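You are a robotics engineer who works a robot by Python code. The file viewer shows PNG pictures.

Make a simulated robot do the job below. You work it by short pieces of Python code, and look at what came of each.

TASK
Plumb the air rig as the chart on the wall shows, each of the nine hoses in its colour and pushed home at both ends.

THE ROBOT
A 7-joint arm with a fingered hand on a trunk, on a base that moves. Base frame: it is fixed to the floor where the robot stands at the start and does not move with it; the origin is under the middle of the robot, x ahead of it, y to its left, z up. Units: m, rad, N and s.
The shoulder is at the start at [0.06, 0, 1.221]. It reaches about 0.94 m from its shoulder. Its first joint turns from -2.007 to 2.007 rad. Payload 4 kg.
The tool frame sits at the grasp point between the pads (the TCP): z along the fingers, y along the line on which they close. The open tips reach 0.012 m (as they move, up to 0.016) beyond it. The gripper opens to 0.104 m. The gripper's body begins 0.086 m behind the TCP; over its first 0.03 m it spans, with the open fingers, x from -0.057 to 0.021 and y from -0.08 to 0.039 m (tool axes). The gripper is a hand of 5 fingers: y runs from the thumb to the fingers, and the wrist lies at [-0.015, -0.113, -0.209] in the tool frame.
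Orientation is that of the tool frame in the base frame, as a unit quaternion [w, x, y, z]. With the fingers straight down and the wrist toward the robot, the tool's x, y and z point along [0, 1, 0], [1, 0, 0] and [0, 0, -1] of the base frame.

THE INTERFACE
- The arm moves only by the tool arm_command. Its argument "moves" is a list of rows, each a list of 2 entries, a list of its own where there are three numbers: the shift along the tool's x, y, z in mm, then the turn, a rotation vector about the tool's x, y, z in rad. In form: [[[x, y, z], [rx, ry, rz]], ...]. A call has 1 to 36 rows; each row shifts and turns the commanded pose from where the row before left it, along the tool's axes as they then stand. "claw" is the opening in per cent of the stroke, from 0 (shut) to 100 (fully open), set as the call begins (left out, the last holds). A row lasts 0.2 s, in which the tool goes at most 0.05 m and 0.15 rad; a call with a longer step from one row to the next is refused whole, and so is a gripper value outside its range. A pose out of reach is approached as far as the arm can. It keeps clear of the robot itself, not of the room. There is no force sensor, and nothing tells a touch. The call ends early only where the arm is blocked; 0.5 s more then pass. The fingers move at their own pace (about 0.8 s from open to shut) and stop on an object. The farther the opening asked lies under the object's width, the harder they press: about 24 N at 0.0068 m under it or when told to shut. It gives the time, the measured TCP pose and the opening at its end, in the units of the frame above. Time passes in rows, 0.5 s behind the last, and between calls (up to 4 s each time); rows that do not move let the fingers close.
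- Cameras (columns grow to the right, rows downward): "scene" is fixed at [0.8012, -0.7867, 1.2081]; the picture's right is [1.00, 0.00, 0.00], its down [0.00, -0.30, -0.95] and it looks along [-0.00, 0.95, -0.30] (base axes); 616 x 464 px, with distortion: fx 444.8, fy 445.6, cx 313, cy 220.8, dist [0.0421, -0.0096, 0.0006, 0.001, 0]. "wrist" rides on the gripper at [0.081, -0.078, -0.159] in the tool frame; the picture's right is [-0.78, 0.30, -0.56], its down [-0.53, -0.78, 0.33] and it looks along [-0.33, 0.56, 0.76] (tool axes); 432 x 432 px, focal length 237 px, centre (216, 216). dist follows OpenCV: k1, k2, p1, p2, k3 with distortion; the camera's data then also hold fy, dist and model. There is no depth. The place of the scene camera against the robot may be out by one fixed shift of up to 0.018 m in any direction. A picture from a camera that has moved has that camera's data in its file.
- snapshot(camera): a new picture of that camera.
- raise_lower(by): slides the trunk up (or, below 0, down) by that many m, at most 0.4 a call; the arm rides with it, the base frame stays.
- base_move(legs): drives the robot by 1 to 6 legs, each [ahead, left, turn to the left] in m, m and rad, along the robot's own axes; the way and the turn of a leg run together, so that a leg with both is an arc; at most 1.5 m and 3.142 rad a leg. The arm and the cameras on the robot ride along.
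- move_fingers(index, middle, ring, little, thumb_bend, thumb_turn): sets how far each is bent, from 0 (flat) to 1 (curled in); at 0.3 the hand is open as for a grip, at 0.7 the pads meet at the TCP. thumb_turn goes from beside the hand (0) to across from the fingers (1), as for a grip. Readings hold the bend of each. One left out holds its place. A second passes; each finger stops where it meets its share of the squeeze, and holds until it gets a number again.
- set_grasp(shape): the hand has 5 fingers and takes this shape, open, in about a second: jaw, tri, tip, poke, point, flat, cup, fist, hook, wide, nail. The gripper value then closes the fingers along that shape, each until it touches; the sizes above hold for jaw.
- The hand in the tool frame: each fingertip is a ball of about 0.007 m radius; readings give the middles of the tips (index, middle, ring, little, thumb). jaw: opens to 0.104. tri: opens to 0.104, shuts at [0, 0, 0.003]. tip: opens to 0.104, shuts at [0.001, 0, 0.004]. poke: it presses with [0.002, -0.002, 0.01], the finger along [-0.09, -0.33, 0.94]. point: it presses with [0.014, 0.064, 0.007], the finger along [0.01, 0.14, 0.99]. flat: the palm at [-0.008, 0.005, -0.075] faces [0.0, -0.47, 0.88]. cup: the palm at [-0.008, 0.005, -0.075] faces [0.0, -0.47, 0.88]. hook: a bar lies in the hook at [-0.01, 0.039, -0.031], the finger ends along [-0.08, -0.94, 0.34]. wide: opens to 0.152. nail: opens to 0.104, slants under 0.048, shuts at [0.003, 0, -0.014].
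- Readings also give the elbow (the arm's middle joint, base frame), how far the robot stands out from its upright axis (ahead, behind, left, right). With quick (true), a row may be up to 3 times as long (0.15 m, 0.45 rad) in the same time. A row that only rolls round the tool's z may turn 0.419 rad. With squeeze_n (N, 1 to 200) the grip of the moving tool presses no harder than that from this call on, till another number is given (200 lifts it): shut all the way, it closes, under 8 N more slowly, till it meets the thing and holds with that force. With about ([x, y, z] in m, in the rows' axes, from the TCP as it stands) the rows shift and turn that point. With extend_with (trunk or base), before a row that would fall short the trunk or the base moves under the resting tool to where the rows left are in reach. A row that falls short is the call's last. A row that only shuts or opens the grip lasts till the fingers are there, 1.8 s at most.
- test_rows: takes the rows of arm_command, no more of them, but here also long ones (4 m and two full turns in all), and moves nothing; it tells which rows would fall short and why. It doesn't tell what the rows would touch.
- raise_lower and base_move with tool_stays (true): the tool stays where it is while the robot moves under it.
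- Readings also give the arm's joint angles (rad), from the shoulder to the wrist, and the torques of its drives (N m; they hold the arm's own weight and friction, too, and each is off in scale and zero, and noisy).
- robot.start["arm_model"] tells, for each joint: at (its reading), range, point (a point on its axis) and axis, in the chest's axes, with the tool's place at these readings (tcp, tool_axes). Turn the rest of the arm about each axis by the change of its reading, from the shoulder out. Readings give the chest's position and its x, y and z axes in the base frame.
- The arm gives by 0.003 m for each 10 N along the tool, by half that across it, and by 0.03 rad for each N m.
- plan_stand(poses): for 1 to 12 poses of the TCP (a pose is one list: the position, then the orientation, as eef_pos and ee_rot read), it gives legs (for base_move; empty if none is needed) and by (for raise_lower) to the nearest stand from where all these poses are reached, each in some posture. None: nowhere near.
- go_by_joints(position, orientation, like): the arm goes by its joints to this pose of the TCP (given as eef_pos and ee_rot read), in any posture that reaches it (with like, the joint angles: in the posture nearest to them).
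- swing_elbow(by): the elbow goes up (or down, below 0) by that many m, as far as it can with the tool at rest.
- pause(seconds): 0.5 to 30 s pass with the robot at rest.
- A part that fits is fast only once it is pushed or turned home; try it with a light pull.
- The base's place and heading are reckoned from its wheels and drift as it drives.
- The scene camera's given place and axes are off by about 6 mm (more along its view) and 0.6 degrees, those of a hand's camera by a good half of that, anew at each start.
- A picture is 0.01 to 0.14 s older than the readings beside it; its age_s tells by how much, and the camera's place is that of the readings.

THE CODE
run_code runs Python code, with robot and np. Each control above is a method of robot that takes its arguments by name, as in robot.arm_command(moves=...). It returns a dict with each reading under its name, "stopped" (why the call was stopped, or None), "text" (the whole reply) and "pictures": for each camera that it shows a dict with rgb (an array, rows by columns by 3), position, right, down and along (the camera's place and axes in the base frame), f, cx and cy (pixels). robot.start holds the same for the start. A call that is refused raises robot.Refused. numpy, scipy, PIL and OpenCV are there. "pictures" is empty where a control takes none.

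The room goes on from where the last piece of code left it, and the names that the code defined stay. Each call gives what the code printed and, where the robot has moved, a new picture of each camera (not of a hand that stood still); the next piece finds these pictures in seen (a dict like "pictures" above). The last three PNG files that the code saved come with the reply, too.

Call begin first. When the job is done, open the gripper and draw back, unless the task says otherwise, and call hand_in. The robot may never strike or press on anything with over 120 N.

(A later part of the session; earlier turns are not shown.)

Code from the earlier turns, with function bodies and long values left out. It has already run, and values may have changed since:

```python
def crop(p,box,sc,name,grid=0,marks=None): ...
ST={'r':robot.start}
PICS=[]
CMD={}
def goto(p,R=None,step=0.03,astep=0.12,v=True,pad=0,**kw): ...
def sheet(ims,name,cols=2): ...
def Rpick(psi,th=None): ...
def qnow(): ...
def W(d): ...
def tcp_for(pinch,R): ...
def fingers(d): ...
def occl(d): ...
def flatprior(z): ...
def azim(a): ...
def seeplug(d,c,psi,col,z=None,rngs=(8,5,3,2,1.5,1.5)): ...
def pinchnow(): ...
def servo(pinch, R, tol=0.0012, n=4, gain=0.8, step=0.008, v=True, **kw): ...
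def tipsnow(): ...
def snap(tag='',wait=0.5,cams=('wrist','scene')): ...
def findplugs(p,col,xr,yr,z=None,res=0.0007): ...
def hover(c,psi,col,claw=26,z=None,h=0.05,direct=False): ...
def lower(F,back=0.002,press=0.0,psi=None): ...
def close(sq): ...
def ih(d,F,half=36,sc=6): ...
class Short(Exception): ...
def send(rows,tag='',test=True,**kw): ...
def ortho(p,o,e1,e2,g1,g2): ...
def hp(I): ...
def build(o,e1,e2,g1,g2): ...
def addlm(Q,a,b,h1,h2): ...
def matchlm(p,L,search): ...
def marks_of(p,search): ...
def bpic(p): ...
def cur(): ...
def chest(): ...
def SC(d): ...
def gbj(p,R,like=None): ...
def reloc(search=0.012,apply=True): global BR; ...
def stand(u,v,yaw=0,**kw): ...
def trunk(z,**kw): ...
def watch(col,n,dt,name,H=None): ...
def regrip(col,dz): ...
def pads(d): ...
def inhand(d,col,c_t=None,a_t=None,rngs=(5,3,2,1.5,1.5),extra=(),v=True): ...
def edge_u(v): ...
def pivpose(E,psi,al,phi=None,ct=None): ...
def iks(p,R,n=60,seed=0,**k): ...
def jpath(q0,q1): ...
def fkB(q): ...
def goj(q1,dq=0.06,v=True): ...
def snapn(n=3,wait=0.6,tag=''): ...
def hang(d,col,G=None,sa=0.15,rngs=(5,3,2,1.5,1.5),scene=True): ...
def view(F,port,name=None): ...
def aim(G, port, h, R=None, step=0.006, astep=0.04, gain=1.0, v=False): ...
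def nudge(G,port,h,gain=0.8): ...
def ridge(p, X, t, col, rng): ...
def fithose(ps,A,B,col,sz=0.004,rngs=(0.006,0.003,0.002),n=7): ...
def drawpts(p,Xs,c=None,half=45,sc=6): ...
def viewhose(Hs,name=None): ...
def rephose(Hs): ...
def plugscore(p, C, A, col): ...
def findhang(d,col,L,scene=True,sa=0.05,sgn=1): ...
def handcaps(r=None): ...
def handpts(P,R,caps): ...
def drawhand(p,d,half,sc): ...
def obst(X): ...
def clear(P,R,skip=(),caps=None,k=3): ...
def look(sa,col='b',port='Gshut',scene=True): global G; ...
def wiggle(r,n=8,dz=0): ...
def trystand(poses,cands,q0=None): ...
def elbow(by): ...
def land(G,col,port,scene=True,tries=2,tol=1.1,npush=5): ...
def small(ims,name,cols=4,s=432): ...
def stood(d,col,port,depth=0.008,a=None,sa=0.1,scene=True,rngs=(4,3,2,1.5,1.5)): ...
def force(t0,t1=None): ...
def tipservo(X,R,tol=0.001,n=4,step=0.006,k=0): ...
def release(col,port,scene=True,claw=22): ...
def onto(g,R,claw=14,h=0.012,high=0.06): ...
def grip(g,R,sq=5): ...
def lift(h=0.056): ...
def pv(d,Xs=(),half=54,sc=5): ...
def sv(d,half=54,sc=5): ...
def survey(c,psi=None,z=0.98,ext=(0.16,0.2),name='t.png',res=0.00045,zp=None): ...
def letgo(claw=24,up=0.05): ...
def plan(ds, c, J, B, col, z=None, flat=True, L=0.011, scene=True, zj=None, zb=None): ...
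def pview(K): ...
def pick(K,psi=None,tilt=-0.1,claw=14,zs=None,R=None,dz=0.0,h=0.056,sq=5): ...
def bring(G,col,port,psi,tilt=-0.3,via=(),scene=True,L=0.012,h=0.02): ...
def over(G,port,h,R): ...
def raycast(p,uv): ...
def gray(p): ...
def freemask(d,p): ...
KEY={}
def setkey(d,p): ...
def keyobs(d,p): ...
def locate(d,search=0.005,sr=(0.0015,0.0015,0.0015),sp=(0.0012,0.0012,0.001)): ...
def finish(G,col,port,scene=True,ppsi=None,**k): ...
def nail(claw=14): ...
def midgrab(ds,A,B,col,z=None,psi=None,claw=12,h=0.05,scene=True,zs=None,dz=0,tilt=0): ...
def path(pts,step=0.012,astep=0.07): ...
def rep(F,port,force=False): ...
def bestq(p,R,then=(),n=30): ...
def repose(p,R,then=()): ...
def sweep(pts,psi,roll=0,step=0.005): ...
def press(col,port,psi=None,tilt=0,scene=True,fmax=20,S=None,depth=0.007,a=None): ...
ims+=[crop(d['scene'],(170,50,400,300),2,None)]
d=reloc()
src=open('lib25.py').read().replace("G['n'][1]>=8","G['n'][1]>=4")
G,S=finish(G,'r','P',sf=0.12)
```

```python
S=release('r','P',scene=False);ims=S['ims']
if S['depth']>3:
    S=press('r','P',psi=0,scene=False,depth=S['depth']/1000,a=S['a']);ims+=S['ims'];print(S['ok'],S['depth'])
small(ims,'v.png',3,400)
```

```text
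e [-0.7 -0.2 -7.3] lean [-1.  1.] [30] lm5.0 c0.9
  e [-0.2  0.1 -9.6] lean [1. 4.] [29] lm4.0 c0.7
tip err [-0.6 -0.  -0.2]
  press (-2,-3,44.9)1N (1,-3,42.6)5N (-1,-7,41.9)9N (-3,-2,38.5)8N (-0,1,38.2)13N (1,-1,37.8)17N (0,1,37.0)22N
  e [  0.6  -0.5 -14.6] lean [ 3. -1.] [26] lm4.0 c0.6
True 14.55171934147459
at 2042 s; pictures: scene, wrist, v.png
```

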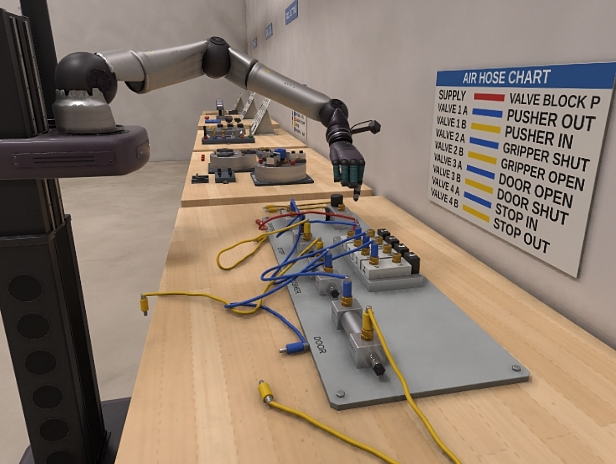

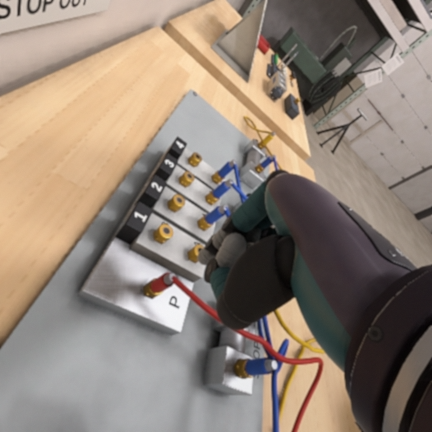

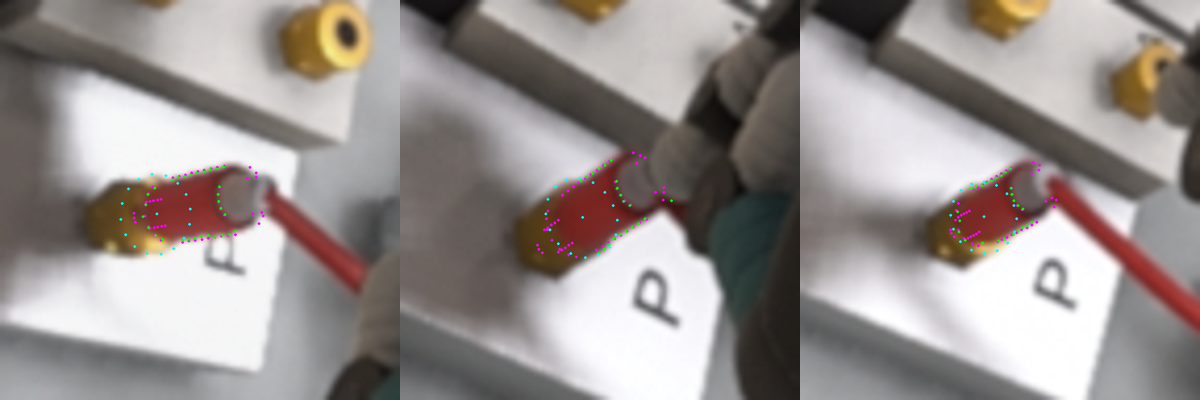

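```python
nail();goto(CMD['p']+[0,0,0.06],v=False)
R=Rpick(80,0);goto([0.8,0.2,1.06],Rpick(40,0),v=False);stand(0.2,0.18,tool_stays=True)
repose([0.8,0.2,1.06],R,[([0.7,0.33,0.83],Rpick(110,0))]);KEY.clear();reloc()
d=survey([0.71,0.27],90,z=1.0,ext=(0.17,0.22),res=0.0005,name='t2.png')
```

```text
stand [0.2002 0.1773 1.2227] tool [0.7968 0.1984 1.0594]
best 0.01 [-0.3   0.57 -0.29  1.82 -0.08  0.14  0.36]
gbj [0.8  0.2  1.06] err [ 1.1 -0.5  0.3] [-0.003  0.005  0.   ] q [-0.3   0.57 -0.3   1.82 -0.07  0.15  0.34]
reloc [-0.6  0.5 -0.7  0.9  1.6  0. ] 20.0 res 0.08
q [-0.45  0.58 -0.3   2.1  -0.06 -0.15  0.32]
at 2058 s; pictures: scene, wrist, t2.png
```

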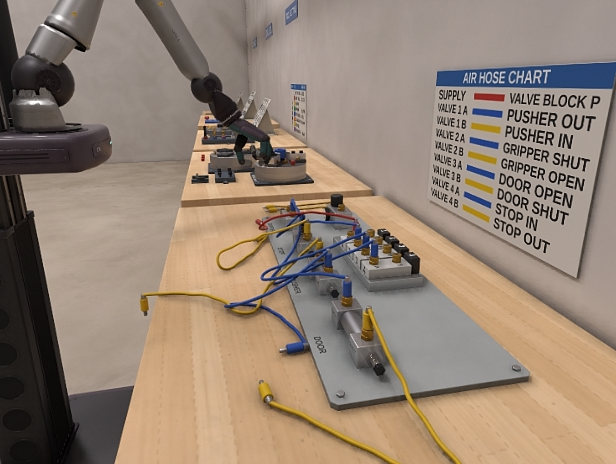

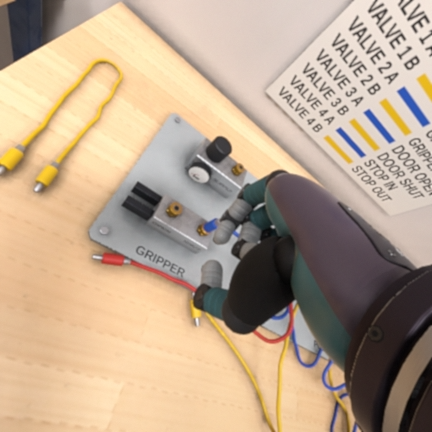

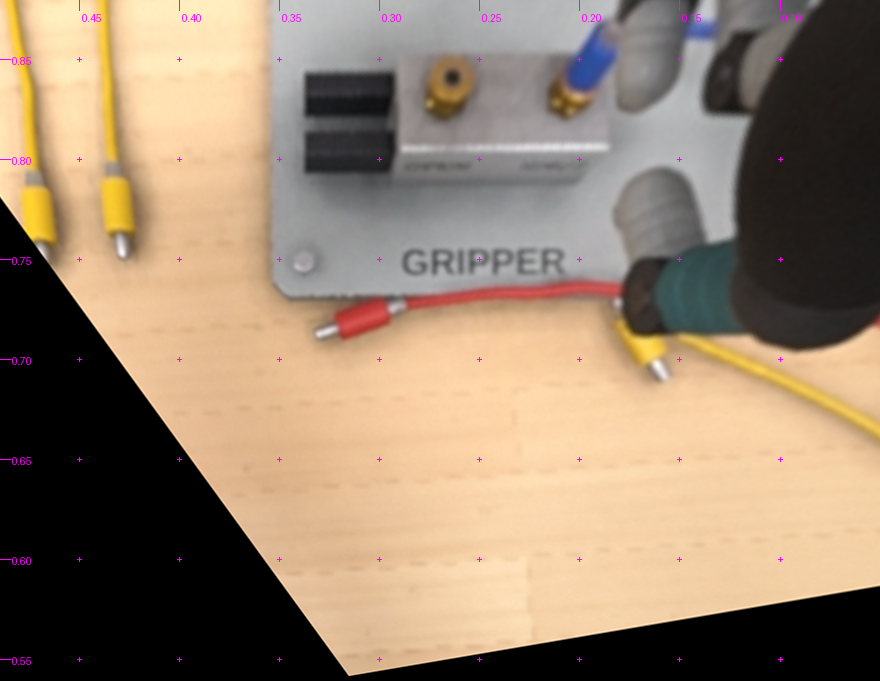

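```python
d0=d;d=survey([0.725,0.275],105,z=0.92,name=None)
K=plan([d0,d],(0.72,0.308),(0.727,0.287),(0.731,0.257),'r',flat=False,z=0.831,zj=0.834,zb=0.84,L=0.012)
print(K['top'],K['H']['A'],K['H']['B']);R=Rpick(98,-0.25);print(clear(tcp_for(K['g'],R),R,k=4));small(pview(K)+viewhose(K['H']),'v.png',4,360)
```

```text
q [-0.18  0.82 -0.07  2.   -0.33 -0.35  0.25]
plug [0.721  0.3073 0.8292] [-0.37  0.93  0.06] [38, 41, 30] 1.01 | g [0.7288 0.2752 0.8309] psi 94 [7, 7, 7] 0.05
[0.7291 0.2869 0.8278] [0.7284 0.2821 0.8295] [0.7298 0.2605 0.8339]
[(-8.4, 'plate'), (0.1, 'blkGopen'), (1.6, 'bench'), (13.7, 'tubeGopen')]
at 2060 s; pictures: scene, wrist, v.png
```

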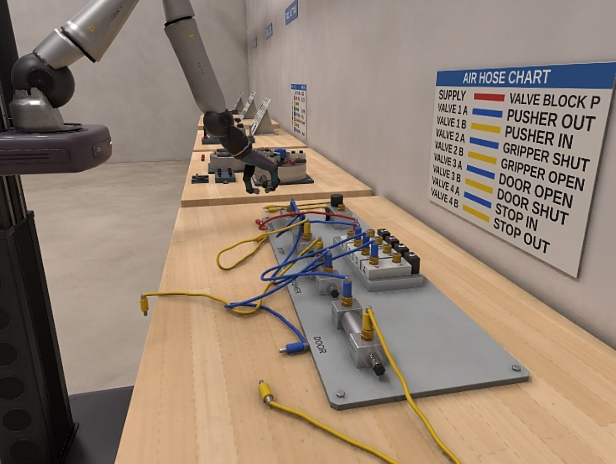

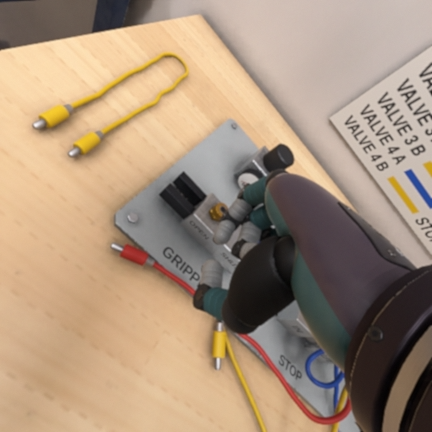

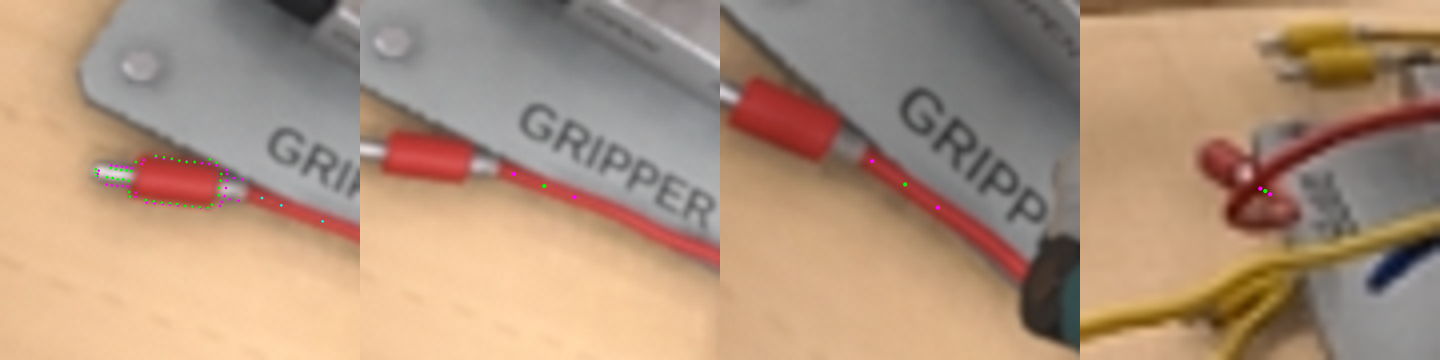

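```python
nail(9)
Hs=fithose([W(d),W(d0),SC(d)],[0.731,0.245,0.838],[0.732,0.215,0.845],'r',sz=0.006);rephose(Hs);g=(Hs['A']+Hs['B'])/2
for ps_ in(75,90,105,120):
    R=Rpick(ps_,-0.25);print(ps_,clear(tcp_for(g,R),R,k=4))
small(viewhose(Hs),'v.png',3,300)
```

```text
hose mid [0.7303 0.2297 0.8409] h 18.9 psi(to plug) 88.6 rise -12.3 [4, 7, 4] cost 0.31
75 [(-1.0, 'blkGshut'), (1.4, 'plate'), (5.6, 'tubeGopen'), (10.2, 'fitGshut')]
90 [(-0.1, 'blkGshut'), (1.4, 'plate'), (6.5, 'tubeGopen'), (7.5, 'blkGopen')]
105 [(1.4, 'plate'), (3.8, 'blkGopen'), (7.0, 'blkGshut'), (10.5, 'tubeGopen')]
120 [(1.4, 'plate'), (10.5, 'blkGopen'), (11.4, 'bench'), (17.5, 'tubeGopen')]
at 2061 s; pictures: scene, wrist, v.png
```

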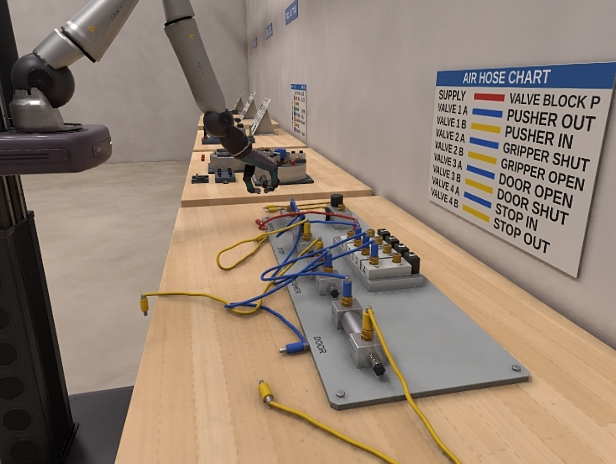

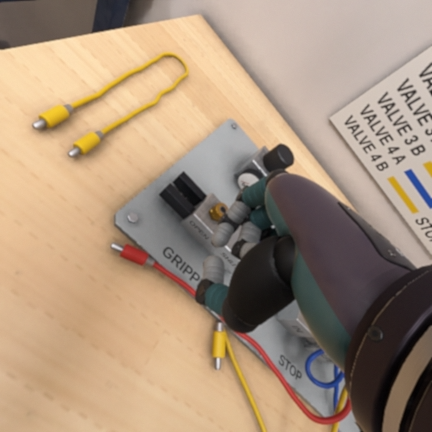

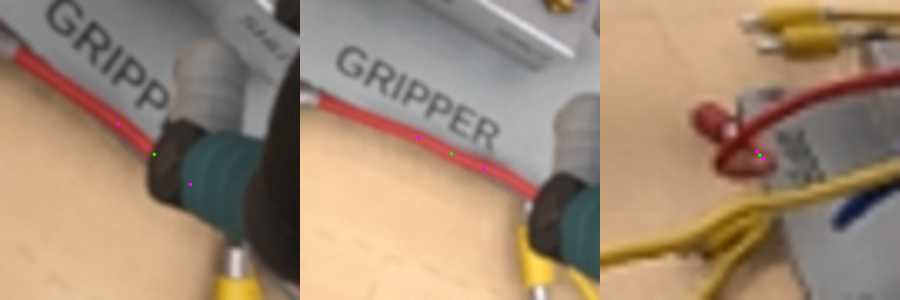

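```python
import inspect, glob, os
for f in sorted(glob.glob('/workdir/runs/start0/lib*.py'), key=os.path.getmtime)[:20]:
    print('#####',os.path.basename(f)); print(open(f).read())
```

```text
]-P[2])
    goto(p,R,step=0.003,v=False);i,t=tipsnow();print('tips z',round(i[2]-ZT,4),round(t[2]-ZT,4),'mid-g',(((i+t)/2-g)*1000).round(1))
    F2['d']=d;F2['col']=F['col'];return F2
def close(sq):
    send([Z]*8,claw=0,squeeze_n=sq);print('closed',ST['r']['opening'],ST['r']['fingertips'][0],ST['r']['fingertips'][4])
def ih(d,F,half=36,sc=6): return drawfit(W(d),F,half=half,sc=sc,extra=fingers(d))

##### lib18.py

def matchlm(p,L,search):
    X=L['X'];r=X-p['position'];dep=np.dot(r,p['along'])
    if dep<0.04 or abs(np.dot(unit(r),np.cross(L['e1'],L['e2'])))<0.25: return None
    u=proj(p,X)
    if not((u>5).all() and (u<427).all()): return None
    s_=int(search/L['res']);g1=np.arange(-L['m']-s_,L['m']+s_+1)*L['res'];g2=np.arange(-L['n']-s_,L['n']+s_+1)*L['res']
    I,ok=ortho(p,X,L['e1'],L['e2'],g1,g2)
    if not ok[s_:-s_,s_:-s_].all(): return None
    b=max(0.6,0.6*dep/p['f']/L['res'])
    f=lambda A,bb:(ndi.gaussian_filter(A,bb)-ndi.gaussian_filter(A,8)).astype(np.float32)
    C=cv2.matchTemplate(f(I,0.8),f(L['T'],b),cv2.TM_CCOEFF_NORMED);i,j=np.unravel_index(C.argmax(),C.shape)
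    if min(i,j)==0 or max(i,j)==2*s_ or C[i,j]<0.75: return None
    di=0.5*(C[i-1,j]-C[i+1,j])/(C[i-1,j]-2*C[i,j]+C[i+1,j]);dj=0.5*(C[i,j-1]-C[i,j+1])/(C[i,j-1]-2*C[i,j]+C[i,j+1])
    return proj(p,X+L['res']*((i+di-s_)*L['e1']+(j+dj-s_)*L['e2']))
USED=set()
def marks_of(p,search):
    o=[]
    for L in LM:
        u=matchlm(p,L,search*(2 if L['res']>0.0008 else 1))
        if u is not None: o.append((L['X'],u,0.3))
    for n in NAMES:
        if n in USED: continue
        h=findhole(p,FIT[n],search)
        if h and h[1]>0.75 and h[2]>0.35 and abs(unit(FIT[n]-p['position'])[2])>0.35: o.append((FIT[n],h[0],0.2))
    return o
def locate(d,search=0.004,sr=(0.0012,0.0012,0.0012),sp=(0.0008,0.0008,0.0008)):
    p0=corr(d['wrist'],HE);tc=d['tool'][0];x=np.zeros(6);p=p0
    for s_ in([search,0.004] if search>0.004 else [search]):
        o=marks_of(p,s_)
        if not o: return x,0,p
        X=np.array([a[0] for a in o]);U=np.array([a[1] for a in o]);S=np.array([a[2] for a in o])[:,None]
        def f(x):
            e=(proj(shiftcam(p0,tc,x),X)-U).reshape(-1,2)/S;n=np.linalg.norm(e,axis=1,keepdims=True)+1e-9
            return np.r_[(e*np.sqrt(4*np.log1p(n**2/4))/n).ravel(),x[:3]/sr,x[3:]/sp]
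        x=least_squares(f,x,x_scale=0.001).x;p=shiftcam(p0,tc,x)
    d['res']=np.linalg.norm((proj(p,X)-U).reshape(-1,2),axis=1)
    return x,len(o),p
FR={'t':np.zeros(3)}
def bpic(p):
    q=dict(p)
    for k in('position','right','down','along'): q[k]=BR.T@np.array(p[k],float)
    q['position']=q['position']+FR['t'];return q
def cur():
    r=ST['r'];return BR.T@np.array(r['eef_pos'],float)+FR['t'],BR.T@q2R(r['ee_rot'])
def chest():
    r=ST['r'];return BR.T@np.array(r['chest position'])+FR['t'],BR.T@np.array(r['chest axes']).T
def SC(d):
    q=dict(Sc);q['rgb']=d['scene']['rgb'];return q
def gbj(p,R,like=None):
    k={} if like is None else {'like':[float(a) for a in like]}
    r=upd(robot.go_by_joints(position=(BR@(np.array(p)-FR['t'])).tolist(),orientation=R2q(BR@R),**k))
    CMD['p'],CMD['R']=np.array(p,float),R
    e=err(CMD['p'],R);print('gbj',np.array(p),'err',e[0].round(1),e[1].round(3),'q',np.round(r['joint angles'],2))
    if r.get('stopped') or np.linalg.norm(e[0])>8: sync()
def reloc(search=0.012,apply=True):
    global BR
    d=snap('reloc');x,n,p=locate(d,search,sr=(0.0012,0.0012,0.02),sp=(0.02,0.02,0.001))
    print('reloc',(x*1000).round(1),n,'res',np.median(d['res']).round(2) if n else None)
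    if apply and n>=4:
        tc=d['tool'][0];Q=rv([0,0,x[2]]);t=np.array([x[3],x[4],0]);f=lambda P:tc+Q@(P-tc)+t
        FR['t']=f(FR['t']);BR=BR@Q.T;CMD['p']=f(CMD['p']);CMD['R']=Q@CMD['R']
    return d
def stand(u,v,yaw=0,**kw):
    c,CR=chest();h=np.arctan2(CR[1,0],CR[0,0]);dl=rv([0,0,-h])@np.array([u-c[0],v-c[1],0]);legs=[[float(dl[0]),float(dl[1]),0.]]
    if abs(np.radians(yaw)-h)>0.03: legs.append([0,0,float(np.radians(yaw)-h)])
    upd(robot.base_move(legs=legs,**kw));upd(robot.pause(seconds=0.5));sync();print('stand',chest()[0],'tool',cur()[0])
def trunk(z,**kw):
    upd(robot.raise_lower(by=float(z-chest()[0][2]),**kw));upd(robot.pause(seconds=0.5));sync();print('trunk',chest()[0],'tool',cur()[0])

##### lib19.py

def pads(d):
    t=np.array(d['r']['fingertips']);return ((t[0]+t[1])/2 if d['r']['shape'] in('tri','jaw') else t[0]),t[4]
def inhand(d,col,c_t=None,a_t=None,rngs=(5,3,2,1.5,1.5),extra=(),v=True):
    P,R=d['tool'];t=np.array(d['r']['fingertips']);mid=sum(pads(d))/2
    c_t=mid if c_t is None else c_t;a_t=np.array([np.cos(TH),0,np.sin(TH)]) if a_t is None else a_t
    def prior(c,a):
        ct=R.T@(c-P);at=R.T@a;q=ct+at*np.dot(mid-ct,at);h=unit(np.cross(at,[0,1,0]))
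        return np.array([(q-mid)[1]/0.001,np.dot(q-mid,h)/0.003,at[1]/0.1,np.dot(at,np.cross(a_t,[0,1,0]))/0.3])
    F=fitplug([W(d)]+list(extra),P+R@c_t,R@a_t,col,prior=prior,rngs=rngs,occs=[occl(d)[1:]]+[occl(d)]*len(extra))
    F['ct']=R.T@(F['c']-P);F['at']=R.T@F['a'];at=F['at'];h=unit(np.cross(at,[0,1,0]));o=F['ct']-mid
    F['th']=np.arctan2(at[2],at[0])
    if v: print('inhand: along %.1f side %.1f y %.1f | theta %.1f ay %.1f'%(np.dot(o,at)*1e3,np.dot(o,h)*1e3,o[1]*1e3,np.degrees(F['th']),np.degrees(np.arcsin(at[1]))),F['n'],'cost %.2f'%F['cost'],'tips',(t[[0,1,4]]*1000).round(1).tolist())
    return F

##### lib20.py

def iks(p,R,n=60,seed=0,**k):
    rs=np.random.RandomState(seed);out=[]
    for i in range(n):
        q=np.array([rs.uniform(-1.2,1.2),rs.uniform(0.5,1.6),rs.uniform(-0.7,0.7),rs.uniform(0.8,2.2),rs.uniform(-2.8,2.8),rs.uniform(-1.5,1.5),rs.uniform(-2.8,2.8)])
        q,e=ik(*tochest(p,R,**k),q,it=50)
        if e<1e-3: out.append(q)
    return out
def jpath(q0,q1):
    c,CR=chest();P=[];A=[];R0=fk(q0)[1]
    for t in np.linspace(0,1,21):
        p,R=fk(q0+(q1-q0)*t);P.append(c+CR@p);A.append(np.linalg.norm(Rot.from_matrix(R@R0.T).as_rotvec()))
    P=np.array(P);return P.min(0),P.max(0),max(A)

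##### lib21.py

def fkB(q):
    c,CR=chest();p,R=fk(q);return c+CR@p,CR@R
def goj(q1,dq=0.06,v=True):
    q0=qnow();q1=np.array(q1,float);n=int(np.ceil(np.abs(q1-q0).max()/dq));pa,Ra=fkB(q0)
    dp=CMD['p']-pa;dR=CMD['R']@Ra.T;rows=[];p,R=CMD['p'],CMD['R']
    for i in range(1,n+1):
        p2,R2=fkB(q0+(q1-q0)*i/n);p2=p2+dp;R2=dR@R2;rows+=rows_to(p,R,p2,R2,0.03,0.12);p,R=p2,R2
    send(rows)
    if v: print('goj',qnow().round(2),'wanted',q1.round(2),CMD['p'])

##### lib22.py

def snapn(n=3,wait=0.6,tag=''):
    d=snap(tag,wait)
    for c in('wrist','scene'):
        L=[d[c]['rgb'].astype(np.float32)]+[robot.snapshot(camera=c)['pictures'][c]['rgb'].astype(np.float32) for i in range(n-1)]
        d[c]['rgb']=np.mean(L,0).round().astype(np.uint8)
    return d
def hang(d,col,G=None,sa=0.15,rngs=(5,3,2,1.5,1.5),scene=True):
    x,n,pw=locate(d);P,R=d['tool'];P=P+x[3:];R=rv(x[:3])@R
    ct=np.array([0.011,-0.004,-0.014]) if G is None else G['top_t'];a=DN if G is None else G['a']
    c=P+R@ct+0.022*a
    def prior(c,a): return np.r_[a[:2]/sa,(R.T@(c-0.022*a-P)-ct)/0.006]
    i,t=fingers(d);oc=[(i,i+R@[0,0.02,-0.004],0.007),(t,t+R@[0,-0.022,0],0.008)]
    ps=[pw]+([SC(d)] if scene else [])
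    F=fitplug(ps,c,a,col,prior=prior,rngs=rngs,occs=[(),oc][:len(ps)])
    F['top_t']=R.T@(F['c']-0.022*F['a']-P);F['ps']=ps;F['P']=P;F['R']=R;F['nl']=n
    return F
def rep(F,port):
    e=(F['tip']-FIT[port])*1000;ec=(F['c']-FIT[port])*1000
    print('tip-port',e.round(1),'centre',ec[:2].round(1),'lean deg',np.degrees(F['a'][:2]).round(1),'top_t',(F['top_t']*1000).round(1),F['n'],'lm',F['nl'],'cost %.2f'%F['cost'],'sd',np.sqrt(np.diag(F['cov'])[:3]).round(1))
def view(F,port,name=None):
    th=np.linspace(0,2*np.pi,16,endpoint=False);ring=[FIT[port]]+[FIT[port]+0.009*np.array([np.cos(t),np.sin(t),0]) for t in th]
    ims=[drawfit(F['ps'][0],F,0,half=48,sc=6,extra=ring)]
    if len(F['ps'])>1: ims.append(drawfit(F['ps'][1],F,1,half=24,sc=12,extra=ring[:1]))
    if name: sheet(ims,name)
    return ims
at 2061 s; pictures: none, as the robot has not moved
```

```python
for f in sorted(glob.glob('/workdir/runs/start0/lib*.py'), key=os.path.getmtime)[20:28]:
    print('#####',os.path.basename(f)); print(open(f).read())
```

```text
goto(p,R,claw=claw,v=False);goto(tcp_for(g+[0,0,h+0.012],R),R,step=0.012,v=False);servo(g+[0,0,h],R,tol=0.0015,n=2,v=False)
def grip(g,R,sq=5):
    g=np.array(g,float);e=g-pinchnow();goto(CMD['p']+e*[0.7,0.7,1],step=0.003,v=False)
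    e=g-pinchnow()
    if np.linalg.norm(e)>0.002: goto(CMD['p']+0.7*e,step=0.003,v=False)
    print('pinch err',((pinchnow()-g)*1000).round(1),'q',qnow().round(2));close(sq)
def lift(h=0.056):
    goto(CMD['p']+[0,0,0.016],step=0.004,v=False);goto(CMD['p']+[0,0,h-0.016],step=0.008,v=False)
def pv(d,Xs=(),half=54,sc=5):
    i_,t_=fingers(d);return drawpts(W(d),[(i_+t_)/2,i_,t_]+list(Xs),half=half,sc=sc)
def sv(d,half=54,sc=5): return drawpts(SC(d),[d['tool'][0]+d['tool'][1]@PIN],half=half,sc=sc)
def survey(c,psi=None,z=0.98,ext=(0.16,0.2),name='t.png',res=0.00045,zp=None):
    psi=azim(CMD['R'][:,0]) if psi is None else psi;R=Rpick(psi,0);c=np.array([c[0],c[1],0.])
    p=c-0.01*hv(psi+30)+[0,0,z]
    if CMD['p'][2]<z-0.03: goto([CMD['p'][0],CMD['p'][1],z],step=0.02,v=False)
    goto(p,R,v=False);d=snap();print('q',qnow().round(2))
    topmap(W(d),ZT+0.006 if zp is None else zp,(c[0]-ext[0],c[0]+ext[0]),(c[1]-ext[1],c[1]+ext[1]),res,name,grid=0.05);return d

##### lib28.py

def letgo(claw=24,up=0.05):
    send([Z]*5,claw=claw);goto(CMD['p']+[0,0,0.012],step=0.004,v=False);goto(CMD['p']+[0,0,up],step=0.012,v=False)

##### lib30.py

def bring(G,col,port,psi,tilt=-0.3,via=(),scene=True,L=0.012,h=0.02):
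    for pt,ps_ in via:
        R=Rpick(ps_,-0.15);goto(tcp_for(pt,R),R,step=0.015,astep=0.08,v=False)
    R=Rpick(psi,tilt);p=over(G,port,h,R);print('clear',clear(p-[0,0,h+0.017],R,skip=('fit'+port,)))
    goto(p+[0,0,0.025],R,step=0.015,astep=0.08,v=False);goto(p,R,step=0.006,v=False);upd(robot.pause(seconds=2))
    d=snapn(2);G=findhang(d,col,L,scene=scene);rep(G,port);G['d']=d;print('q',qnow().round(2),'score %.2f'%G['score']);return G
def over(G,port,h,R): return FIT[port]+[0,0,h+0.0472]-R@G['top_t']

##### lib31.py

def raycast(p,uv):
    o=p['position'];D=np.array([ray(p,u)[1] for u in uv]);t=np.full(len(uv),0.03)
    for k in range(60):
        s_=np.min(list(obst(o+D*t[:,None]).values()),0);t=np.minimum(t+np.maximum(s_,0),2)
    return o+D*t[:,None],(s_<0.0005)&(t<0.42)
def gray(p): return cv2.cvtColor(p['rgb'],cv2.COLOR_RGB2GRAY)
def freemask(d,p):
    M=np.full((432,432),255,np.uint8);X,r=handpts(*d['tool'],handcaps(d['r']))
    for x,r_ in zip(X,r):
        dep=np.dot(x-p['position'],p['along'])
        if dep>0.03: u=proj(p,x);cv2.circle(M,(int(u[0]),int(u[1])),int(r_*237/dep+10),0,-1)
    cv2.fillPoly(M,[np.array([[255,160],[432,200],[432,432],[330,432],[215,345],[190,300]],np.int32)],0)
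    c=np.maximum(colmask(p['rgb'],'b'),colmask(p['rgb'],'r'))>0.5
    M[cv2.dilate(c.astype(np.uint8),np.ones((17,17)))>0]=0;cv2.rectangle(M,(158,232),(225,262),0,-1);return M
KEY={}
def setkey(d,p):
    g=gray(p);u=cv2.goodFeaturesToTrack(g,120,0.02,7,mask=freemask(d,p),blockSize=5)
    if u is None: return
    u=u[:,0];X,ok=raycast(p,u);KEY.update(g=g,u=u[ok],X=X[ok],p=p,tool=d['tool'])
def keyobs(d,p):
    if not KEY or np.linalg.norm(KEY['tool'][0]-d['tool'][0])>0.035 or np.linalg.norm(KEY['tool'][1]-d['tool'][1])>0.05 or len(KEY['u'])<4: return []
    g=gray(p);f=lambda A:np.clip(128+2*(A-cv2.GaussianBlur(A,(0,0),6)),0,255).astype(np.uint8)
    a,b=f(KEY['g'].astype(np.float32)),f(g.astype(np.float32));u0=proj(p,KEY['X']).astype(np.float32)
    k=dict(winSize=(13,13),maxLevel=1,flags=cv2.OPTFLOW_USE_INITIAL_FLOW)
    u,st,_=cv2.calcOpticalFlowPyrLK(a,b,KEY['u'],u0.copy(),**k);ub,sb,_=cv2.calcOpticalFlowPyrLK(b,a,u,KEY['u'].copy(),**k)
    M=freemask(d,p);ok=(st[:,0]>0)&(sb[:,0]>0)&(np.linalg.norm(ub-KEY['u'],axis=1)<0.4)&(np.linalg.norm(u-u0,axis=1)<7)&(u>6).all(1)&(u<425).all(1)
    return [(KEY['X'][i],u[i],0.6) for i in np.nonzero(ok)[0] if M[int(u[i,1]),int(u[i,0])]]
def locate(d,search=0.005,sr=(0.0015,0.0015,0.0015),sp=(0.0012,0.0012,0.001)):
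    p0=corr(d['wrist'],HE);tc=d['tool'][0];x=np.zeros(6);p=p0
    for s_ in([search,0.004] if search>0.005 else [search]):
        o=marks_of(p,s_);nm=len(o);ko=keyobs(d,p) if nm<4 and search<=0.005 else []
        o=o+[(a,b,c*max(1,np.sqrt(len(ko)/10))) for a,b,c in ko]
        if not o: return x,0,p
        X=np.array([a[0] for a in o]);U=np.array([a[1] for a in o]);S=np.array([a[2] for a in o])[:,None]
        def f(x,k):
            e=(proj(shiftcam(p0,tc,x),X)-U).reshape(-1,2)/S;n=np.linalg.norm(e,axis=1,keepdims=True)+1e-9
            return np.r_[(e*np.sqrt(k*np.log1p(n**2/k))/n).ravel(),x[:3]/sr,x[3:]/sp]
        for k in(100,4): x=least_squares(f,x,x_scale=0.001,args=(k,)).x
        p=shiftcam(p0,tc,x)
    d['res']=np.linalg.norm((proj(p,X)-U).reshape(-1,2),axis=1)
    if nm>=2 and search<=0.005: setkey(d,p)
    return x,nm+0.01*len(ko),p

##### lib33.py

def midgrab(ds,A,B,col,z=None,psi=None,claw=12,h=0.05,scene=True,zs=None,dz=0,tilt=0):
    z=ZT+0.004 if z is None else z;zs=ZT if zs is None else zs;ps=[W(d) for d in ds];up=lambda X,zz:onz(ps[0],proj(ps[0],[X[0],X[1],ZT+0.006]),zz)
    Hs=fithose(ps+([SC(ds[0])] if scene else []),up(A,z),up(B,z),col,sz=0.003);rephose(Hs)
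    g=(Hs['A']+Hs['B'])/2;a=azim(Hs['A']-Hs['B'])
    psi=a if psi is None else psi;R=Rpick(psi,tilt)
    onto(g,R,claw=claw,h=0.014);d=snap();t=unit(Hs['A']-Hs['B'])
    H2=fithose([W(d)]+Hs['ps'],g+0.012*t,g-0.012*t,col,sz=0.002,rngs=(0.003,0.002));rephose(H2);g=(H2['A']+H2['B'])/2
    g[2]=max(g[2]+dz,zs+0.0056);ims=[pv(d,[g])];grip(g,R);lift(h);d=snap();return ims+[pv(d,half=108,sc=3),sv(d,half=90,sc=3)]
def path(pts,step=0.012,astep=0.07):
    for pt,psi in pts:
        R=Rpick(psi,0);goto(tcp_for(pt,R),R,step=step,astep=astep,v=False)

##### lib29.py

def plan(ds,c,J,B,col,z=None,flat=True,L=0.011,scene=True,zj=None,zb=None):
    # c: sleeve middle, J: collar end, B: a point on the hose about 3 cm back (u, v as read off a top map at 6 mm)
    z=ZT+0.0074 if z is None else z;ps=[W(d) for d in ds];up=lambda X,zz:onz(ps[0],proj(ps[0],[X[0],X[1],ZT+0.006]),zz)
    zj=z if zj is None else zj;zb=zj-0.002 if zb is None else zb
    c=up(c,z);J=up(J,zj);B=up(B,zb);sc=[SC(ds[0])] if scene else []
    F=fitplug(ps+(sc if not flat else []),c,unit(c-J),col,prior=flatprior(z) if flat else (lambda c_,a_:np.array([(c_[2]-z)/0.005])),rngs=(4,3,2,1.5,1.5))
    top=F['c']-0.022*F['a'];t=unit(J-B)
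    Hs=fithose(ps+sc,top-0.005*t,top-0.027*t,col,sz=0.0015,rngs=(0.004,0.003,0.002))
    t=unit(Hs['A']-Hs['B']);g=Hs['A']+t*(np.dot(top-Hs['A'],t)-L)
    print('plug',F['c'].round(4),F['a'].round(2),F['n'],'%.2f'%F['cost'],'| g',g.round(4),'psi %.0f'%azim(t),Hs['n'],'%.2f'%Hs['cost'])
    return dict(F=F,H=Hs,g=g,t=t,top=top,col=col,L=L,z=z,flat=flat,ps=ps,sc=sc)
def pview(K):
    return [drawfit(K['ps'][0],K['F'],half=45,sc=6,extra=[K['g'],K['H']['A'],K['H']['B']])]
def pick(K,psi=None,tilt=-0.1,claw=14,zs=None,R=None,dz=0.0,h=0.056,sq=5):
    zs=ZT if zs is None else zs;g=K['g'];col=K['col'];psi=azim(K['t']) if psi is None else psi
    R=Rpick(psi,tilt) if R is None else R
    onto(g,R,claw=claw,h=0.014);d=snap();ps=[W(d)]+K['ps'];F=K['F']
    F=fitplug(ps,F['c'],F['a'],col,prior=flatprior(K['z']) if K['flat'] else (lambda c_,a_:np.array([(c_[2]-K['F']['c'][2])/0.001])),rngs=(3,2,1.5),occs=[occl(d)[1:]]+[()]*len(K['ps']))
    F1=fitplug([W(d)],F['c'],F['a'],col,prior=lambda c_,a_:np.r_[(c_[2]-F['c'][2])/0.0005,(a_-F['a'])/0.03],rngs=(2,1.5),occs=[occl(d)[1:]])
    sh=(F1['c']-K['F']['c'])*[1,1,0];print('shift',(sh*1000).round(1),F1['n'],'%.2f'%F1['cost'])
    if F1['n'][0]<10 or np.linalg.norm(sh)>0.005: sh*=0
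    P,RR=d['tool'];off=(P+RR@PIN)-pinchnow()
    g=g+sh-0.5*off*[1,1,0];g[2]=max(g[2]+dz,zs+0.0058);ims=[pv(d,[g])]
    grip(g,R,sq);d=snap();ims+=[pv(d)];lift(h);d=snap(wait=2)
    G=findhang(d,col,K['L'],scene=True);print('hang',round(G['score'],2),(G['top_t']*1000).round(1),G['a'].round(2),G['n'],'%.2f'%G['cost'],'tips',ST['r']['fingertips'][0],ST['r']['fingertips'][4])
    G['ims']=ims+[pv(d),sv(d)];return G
at 2061 s; pictures: none, as the robot has not moved
```

```python
for f in sorted(glob.glob('/workdir/runs/start0/lib*.py'), key=os.path.getmtime)[28:]:
    print('#####',os.path.basename(f)); print(open(f).read())
```

```text
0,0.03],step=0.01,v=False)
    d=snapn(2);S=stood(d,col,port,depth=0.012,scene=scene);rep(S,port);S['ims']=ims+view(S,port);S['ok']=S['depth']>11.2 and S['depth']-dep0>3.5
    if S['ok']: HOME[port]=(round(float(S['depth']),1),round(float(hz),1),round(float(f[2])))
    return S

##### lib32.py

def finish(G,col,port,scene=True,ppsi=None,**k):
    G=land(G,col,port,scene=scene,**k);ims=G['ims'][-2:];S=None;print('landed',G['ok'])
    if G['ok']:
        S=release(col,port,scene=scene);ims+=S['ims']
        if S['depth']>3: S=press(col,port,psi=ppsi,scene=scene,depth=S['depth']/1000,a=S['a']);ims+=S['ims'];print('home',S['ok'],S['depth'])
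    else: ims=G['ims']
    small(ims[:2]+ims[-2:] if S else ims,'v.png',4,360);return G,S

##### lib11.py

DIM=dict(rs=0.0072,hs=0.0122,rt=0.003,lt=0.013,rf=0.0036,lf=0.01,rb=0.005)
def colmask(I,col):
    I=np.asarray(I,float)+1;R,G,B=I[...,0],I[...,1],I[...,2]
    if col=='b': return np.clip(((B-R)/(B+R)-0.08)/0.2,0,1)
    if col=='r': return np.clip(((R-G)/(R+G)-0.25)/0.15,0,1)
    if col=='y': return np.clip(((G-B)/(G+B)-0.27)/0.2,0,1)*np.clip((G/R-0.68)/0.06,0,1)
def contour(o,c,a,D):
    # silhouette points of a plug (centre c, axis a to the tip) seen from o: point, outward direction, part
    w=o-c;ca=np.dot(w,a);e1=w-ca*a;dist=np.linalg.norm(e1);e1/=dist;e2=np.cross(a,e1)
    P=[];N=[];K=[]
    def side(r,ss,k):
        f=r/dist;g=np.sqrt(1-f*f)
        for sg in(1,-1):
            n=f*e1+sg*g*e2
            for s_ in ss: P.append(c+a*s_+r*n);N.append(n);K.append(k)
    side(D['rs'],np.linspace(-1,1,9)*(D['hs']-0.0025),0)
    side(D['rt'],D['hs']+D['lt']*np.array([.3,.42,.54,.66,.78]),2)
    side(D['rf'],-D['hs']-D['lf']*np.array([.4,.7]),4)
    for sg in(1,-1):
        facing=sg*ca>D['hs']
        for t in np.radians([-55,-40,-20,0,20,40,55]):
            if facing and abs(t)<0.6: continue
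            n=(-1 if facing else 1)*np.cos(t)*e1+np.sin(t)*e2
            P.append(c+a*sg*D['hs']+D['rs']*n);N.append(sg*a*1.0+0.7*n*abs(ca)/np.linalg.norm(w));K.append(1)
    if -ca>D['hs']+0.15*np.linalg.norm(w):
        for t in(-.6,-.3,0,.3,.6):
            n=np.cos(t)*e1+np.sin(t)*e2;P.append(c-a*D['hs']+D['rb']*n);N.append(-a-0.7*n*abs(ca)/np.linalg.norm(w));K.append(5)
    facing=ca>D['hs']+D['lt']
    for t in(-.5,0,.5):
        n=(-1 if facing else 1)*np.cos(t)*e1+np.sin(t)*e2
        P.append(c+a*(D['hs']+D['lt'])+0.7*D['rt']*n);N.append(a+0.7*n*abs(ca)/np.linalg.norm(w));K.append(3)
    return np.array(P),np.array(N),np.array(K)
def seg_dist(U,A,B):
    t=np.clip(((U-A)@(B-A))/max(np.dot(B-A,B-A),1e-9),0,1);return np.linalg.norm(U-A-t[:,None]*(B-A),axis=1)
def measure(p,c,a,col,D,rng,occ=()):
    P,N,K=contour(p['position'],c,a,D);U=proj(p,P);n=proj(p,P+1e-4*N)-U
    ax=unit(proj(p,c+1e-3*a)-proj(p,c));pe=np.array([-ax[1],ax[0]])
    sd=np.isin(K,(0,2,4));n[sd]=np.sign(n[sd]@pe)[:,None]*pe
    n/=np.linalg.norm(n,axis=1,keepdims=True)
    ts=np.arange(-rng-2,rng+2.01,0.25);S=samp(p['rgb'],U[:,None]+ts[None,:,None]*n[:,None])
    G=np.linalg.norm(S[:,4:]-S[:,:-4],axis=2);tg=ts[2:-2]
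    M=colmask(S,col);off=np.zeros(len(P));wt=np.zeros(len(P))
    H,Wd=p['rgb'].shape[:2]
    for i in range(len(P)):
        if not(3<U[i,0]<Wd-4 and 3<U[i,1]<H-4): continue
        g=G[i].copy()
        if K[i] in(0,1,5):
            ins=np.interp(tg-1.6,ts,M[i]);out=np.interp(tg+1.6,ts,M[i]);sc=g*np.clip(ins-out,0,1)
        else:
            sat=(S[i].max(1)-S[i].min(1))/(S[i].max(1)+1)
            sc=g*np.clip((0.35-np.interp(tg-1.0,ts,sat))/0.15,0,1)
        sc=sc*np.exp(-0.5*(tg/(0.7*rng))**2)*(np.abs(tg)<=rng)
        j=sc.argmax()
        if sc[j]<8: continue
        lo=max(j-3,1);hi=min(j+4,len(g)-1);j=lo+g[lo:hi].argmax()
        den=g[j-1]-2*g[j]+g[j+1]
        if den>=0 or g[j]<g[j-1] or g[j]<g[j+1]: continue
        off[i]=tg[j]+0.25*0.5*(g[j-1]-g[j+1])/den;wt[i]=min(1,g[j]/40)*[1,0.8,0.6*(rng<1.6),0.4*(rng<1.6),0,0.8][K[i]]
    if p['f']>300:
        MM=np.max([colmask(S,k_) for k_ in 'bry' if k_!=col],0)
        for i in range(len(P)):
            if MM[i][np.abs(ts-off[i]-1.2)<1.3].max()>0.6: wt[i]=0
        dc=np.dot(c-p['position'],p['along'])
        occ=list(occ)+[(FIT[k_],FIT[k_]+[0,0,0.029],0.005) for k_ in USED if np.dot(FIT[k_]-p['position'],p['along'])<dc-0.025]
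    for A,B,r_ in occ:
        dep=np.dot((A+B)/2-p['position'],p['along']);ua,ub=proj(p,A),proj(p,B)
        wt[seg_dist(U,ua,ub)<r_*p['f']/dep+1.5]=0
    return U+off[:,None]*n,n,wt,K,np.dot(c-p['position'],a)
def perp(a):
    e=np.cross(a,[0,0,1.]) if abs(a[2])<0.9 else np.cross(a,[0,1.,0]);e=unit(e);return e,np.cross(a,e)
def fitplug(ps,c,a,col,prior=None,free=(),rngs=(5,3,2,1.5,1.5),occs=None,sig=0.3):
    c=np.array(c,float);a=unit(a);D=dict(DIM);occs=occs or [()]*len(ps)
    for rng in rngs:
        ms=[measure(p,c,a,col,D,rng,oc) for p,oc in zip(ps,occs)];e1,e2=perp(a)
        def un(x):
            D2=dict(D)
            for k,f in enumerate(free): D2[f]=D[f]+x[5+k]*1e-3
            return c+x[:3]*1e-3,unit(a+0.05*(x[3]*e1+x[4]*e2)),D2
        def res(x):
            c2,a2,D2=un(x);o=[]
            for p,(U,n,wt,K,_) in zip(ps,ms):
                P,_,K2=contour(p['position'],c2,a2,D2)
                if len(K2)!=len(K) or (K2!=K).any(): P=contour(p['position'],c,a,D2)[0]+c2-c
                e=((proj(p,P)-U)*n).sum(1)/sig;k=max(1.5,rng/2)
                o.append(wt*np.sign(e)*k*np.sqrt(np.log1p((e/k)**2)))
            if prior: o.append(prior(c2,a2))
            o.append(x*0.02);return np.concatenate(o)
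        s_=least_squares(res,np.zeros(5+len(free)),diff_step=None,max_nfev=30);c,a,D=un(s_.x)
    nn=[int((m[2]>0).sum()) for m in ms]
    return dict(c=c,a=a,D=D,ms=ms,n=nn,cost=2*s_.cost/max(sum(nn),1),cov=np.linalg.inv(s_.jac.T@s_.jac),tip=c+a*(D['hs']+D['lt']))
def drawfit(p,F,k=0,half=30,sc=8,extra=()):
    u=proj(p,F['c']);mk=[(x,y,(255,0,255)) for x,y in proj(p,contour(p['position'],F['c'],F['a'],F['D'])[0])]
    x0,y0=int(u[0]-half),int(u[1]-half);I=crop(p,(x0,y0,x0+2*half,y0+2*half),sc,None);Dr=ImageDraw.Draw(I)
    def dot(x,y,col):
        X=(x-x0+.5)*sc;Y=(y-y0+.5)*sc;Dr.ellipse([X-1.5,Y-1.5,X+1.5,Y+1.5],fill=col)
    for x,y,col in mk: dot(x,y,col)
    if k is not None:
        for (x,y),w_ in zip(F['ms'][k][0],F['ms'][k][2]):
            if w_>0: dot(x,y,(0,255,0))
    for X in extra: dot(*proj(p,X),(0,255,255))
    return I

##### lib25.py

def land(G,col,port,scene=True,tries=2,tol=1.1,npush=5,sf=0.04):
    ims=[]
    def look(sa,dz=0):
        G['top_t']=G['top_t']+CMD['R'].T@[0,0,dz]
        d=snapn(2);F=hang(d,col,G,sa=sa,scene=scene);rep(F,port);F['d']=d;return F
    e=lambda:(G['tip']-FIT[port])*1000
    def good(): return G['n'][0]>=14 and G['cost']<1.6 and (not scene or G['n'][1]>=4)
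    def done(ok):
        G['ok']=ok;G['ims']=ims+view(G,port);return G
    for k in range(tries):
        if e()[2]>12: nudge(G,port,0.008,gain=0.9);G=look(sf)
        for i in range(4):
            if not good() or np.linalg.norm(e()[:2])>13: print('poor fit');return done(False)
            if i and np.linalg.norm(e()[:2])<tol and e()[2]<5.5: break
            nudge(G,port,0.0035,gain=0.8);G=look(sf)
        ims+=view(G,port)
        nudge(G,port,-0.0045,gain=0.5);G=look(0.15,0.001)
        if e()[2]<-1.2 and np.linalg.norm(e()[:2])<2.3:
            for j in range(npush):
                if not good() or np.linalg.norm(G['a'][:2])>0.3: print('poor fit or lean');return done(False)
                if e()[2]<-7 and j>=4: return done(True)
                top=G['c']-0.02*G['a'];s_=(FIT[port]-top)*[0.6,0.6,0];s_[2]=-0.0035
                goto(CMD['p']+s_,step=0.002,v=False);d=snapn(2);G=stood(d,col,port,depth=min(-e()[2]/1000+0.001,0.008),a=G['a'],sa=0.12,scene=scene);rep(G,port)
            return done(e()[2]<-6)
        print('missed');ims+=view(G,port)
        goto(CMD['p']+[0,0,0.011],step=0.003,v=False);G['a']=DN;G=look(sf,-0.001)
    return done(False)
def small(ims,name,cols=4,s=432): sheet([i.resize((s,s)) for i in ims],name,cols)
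at 2061 s; pictures: none, as the robot has not moved
```

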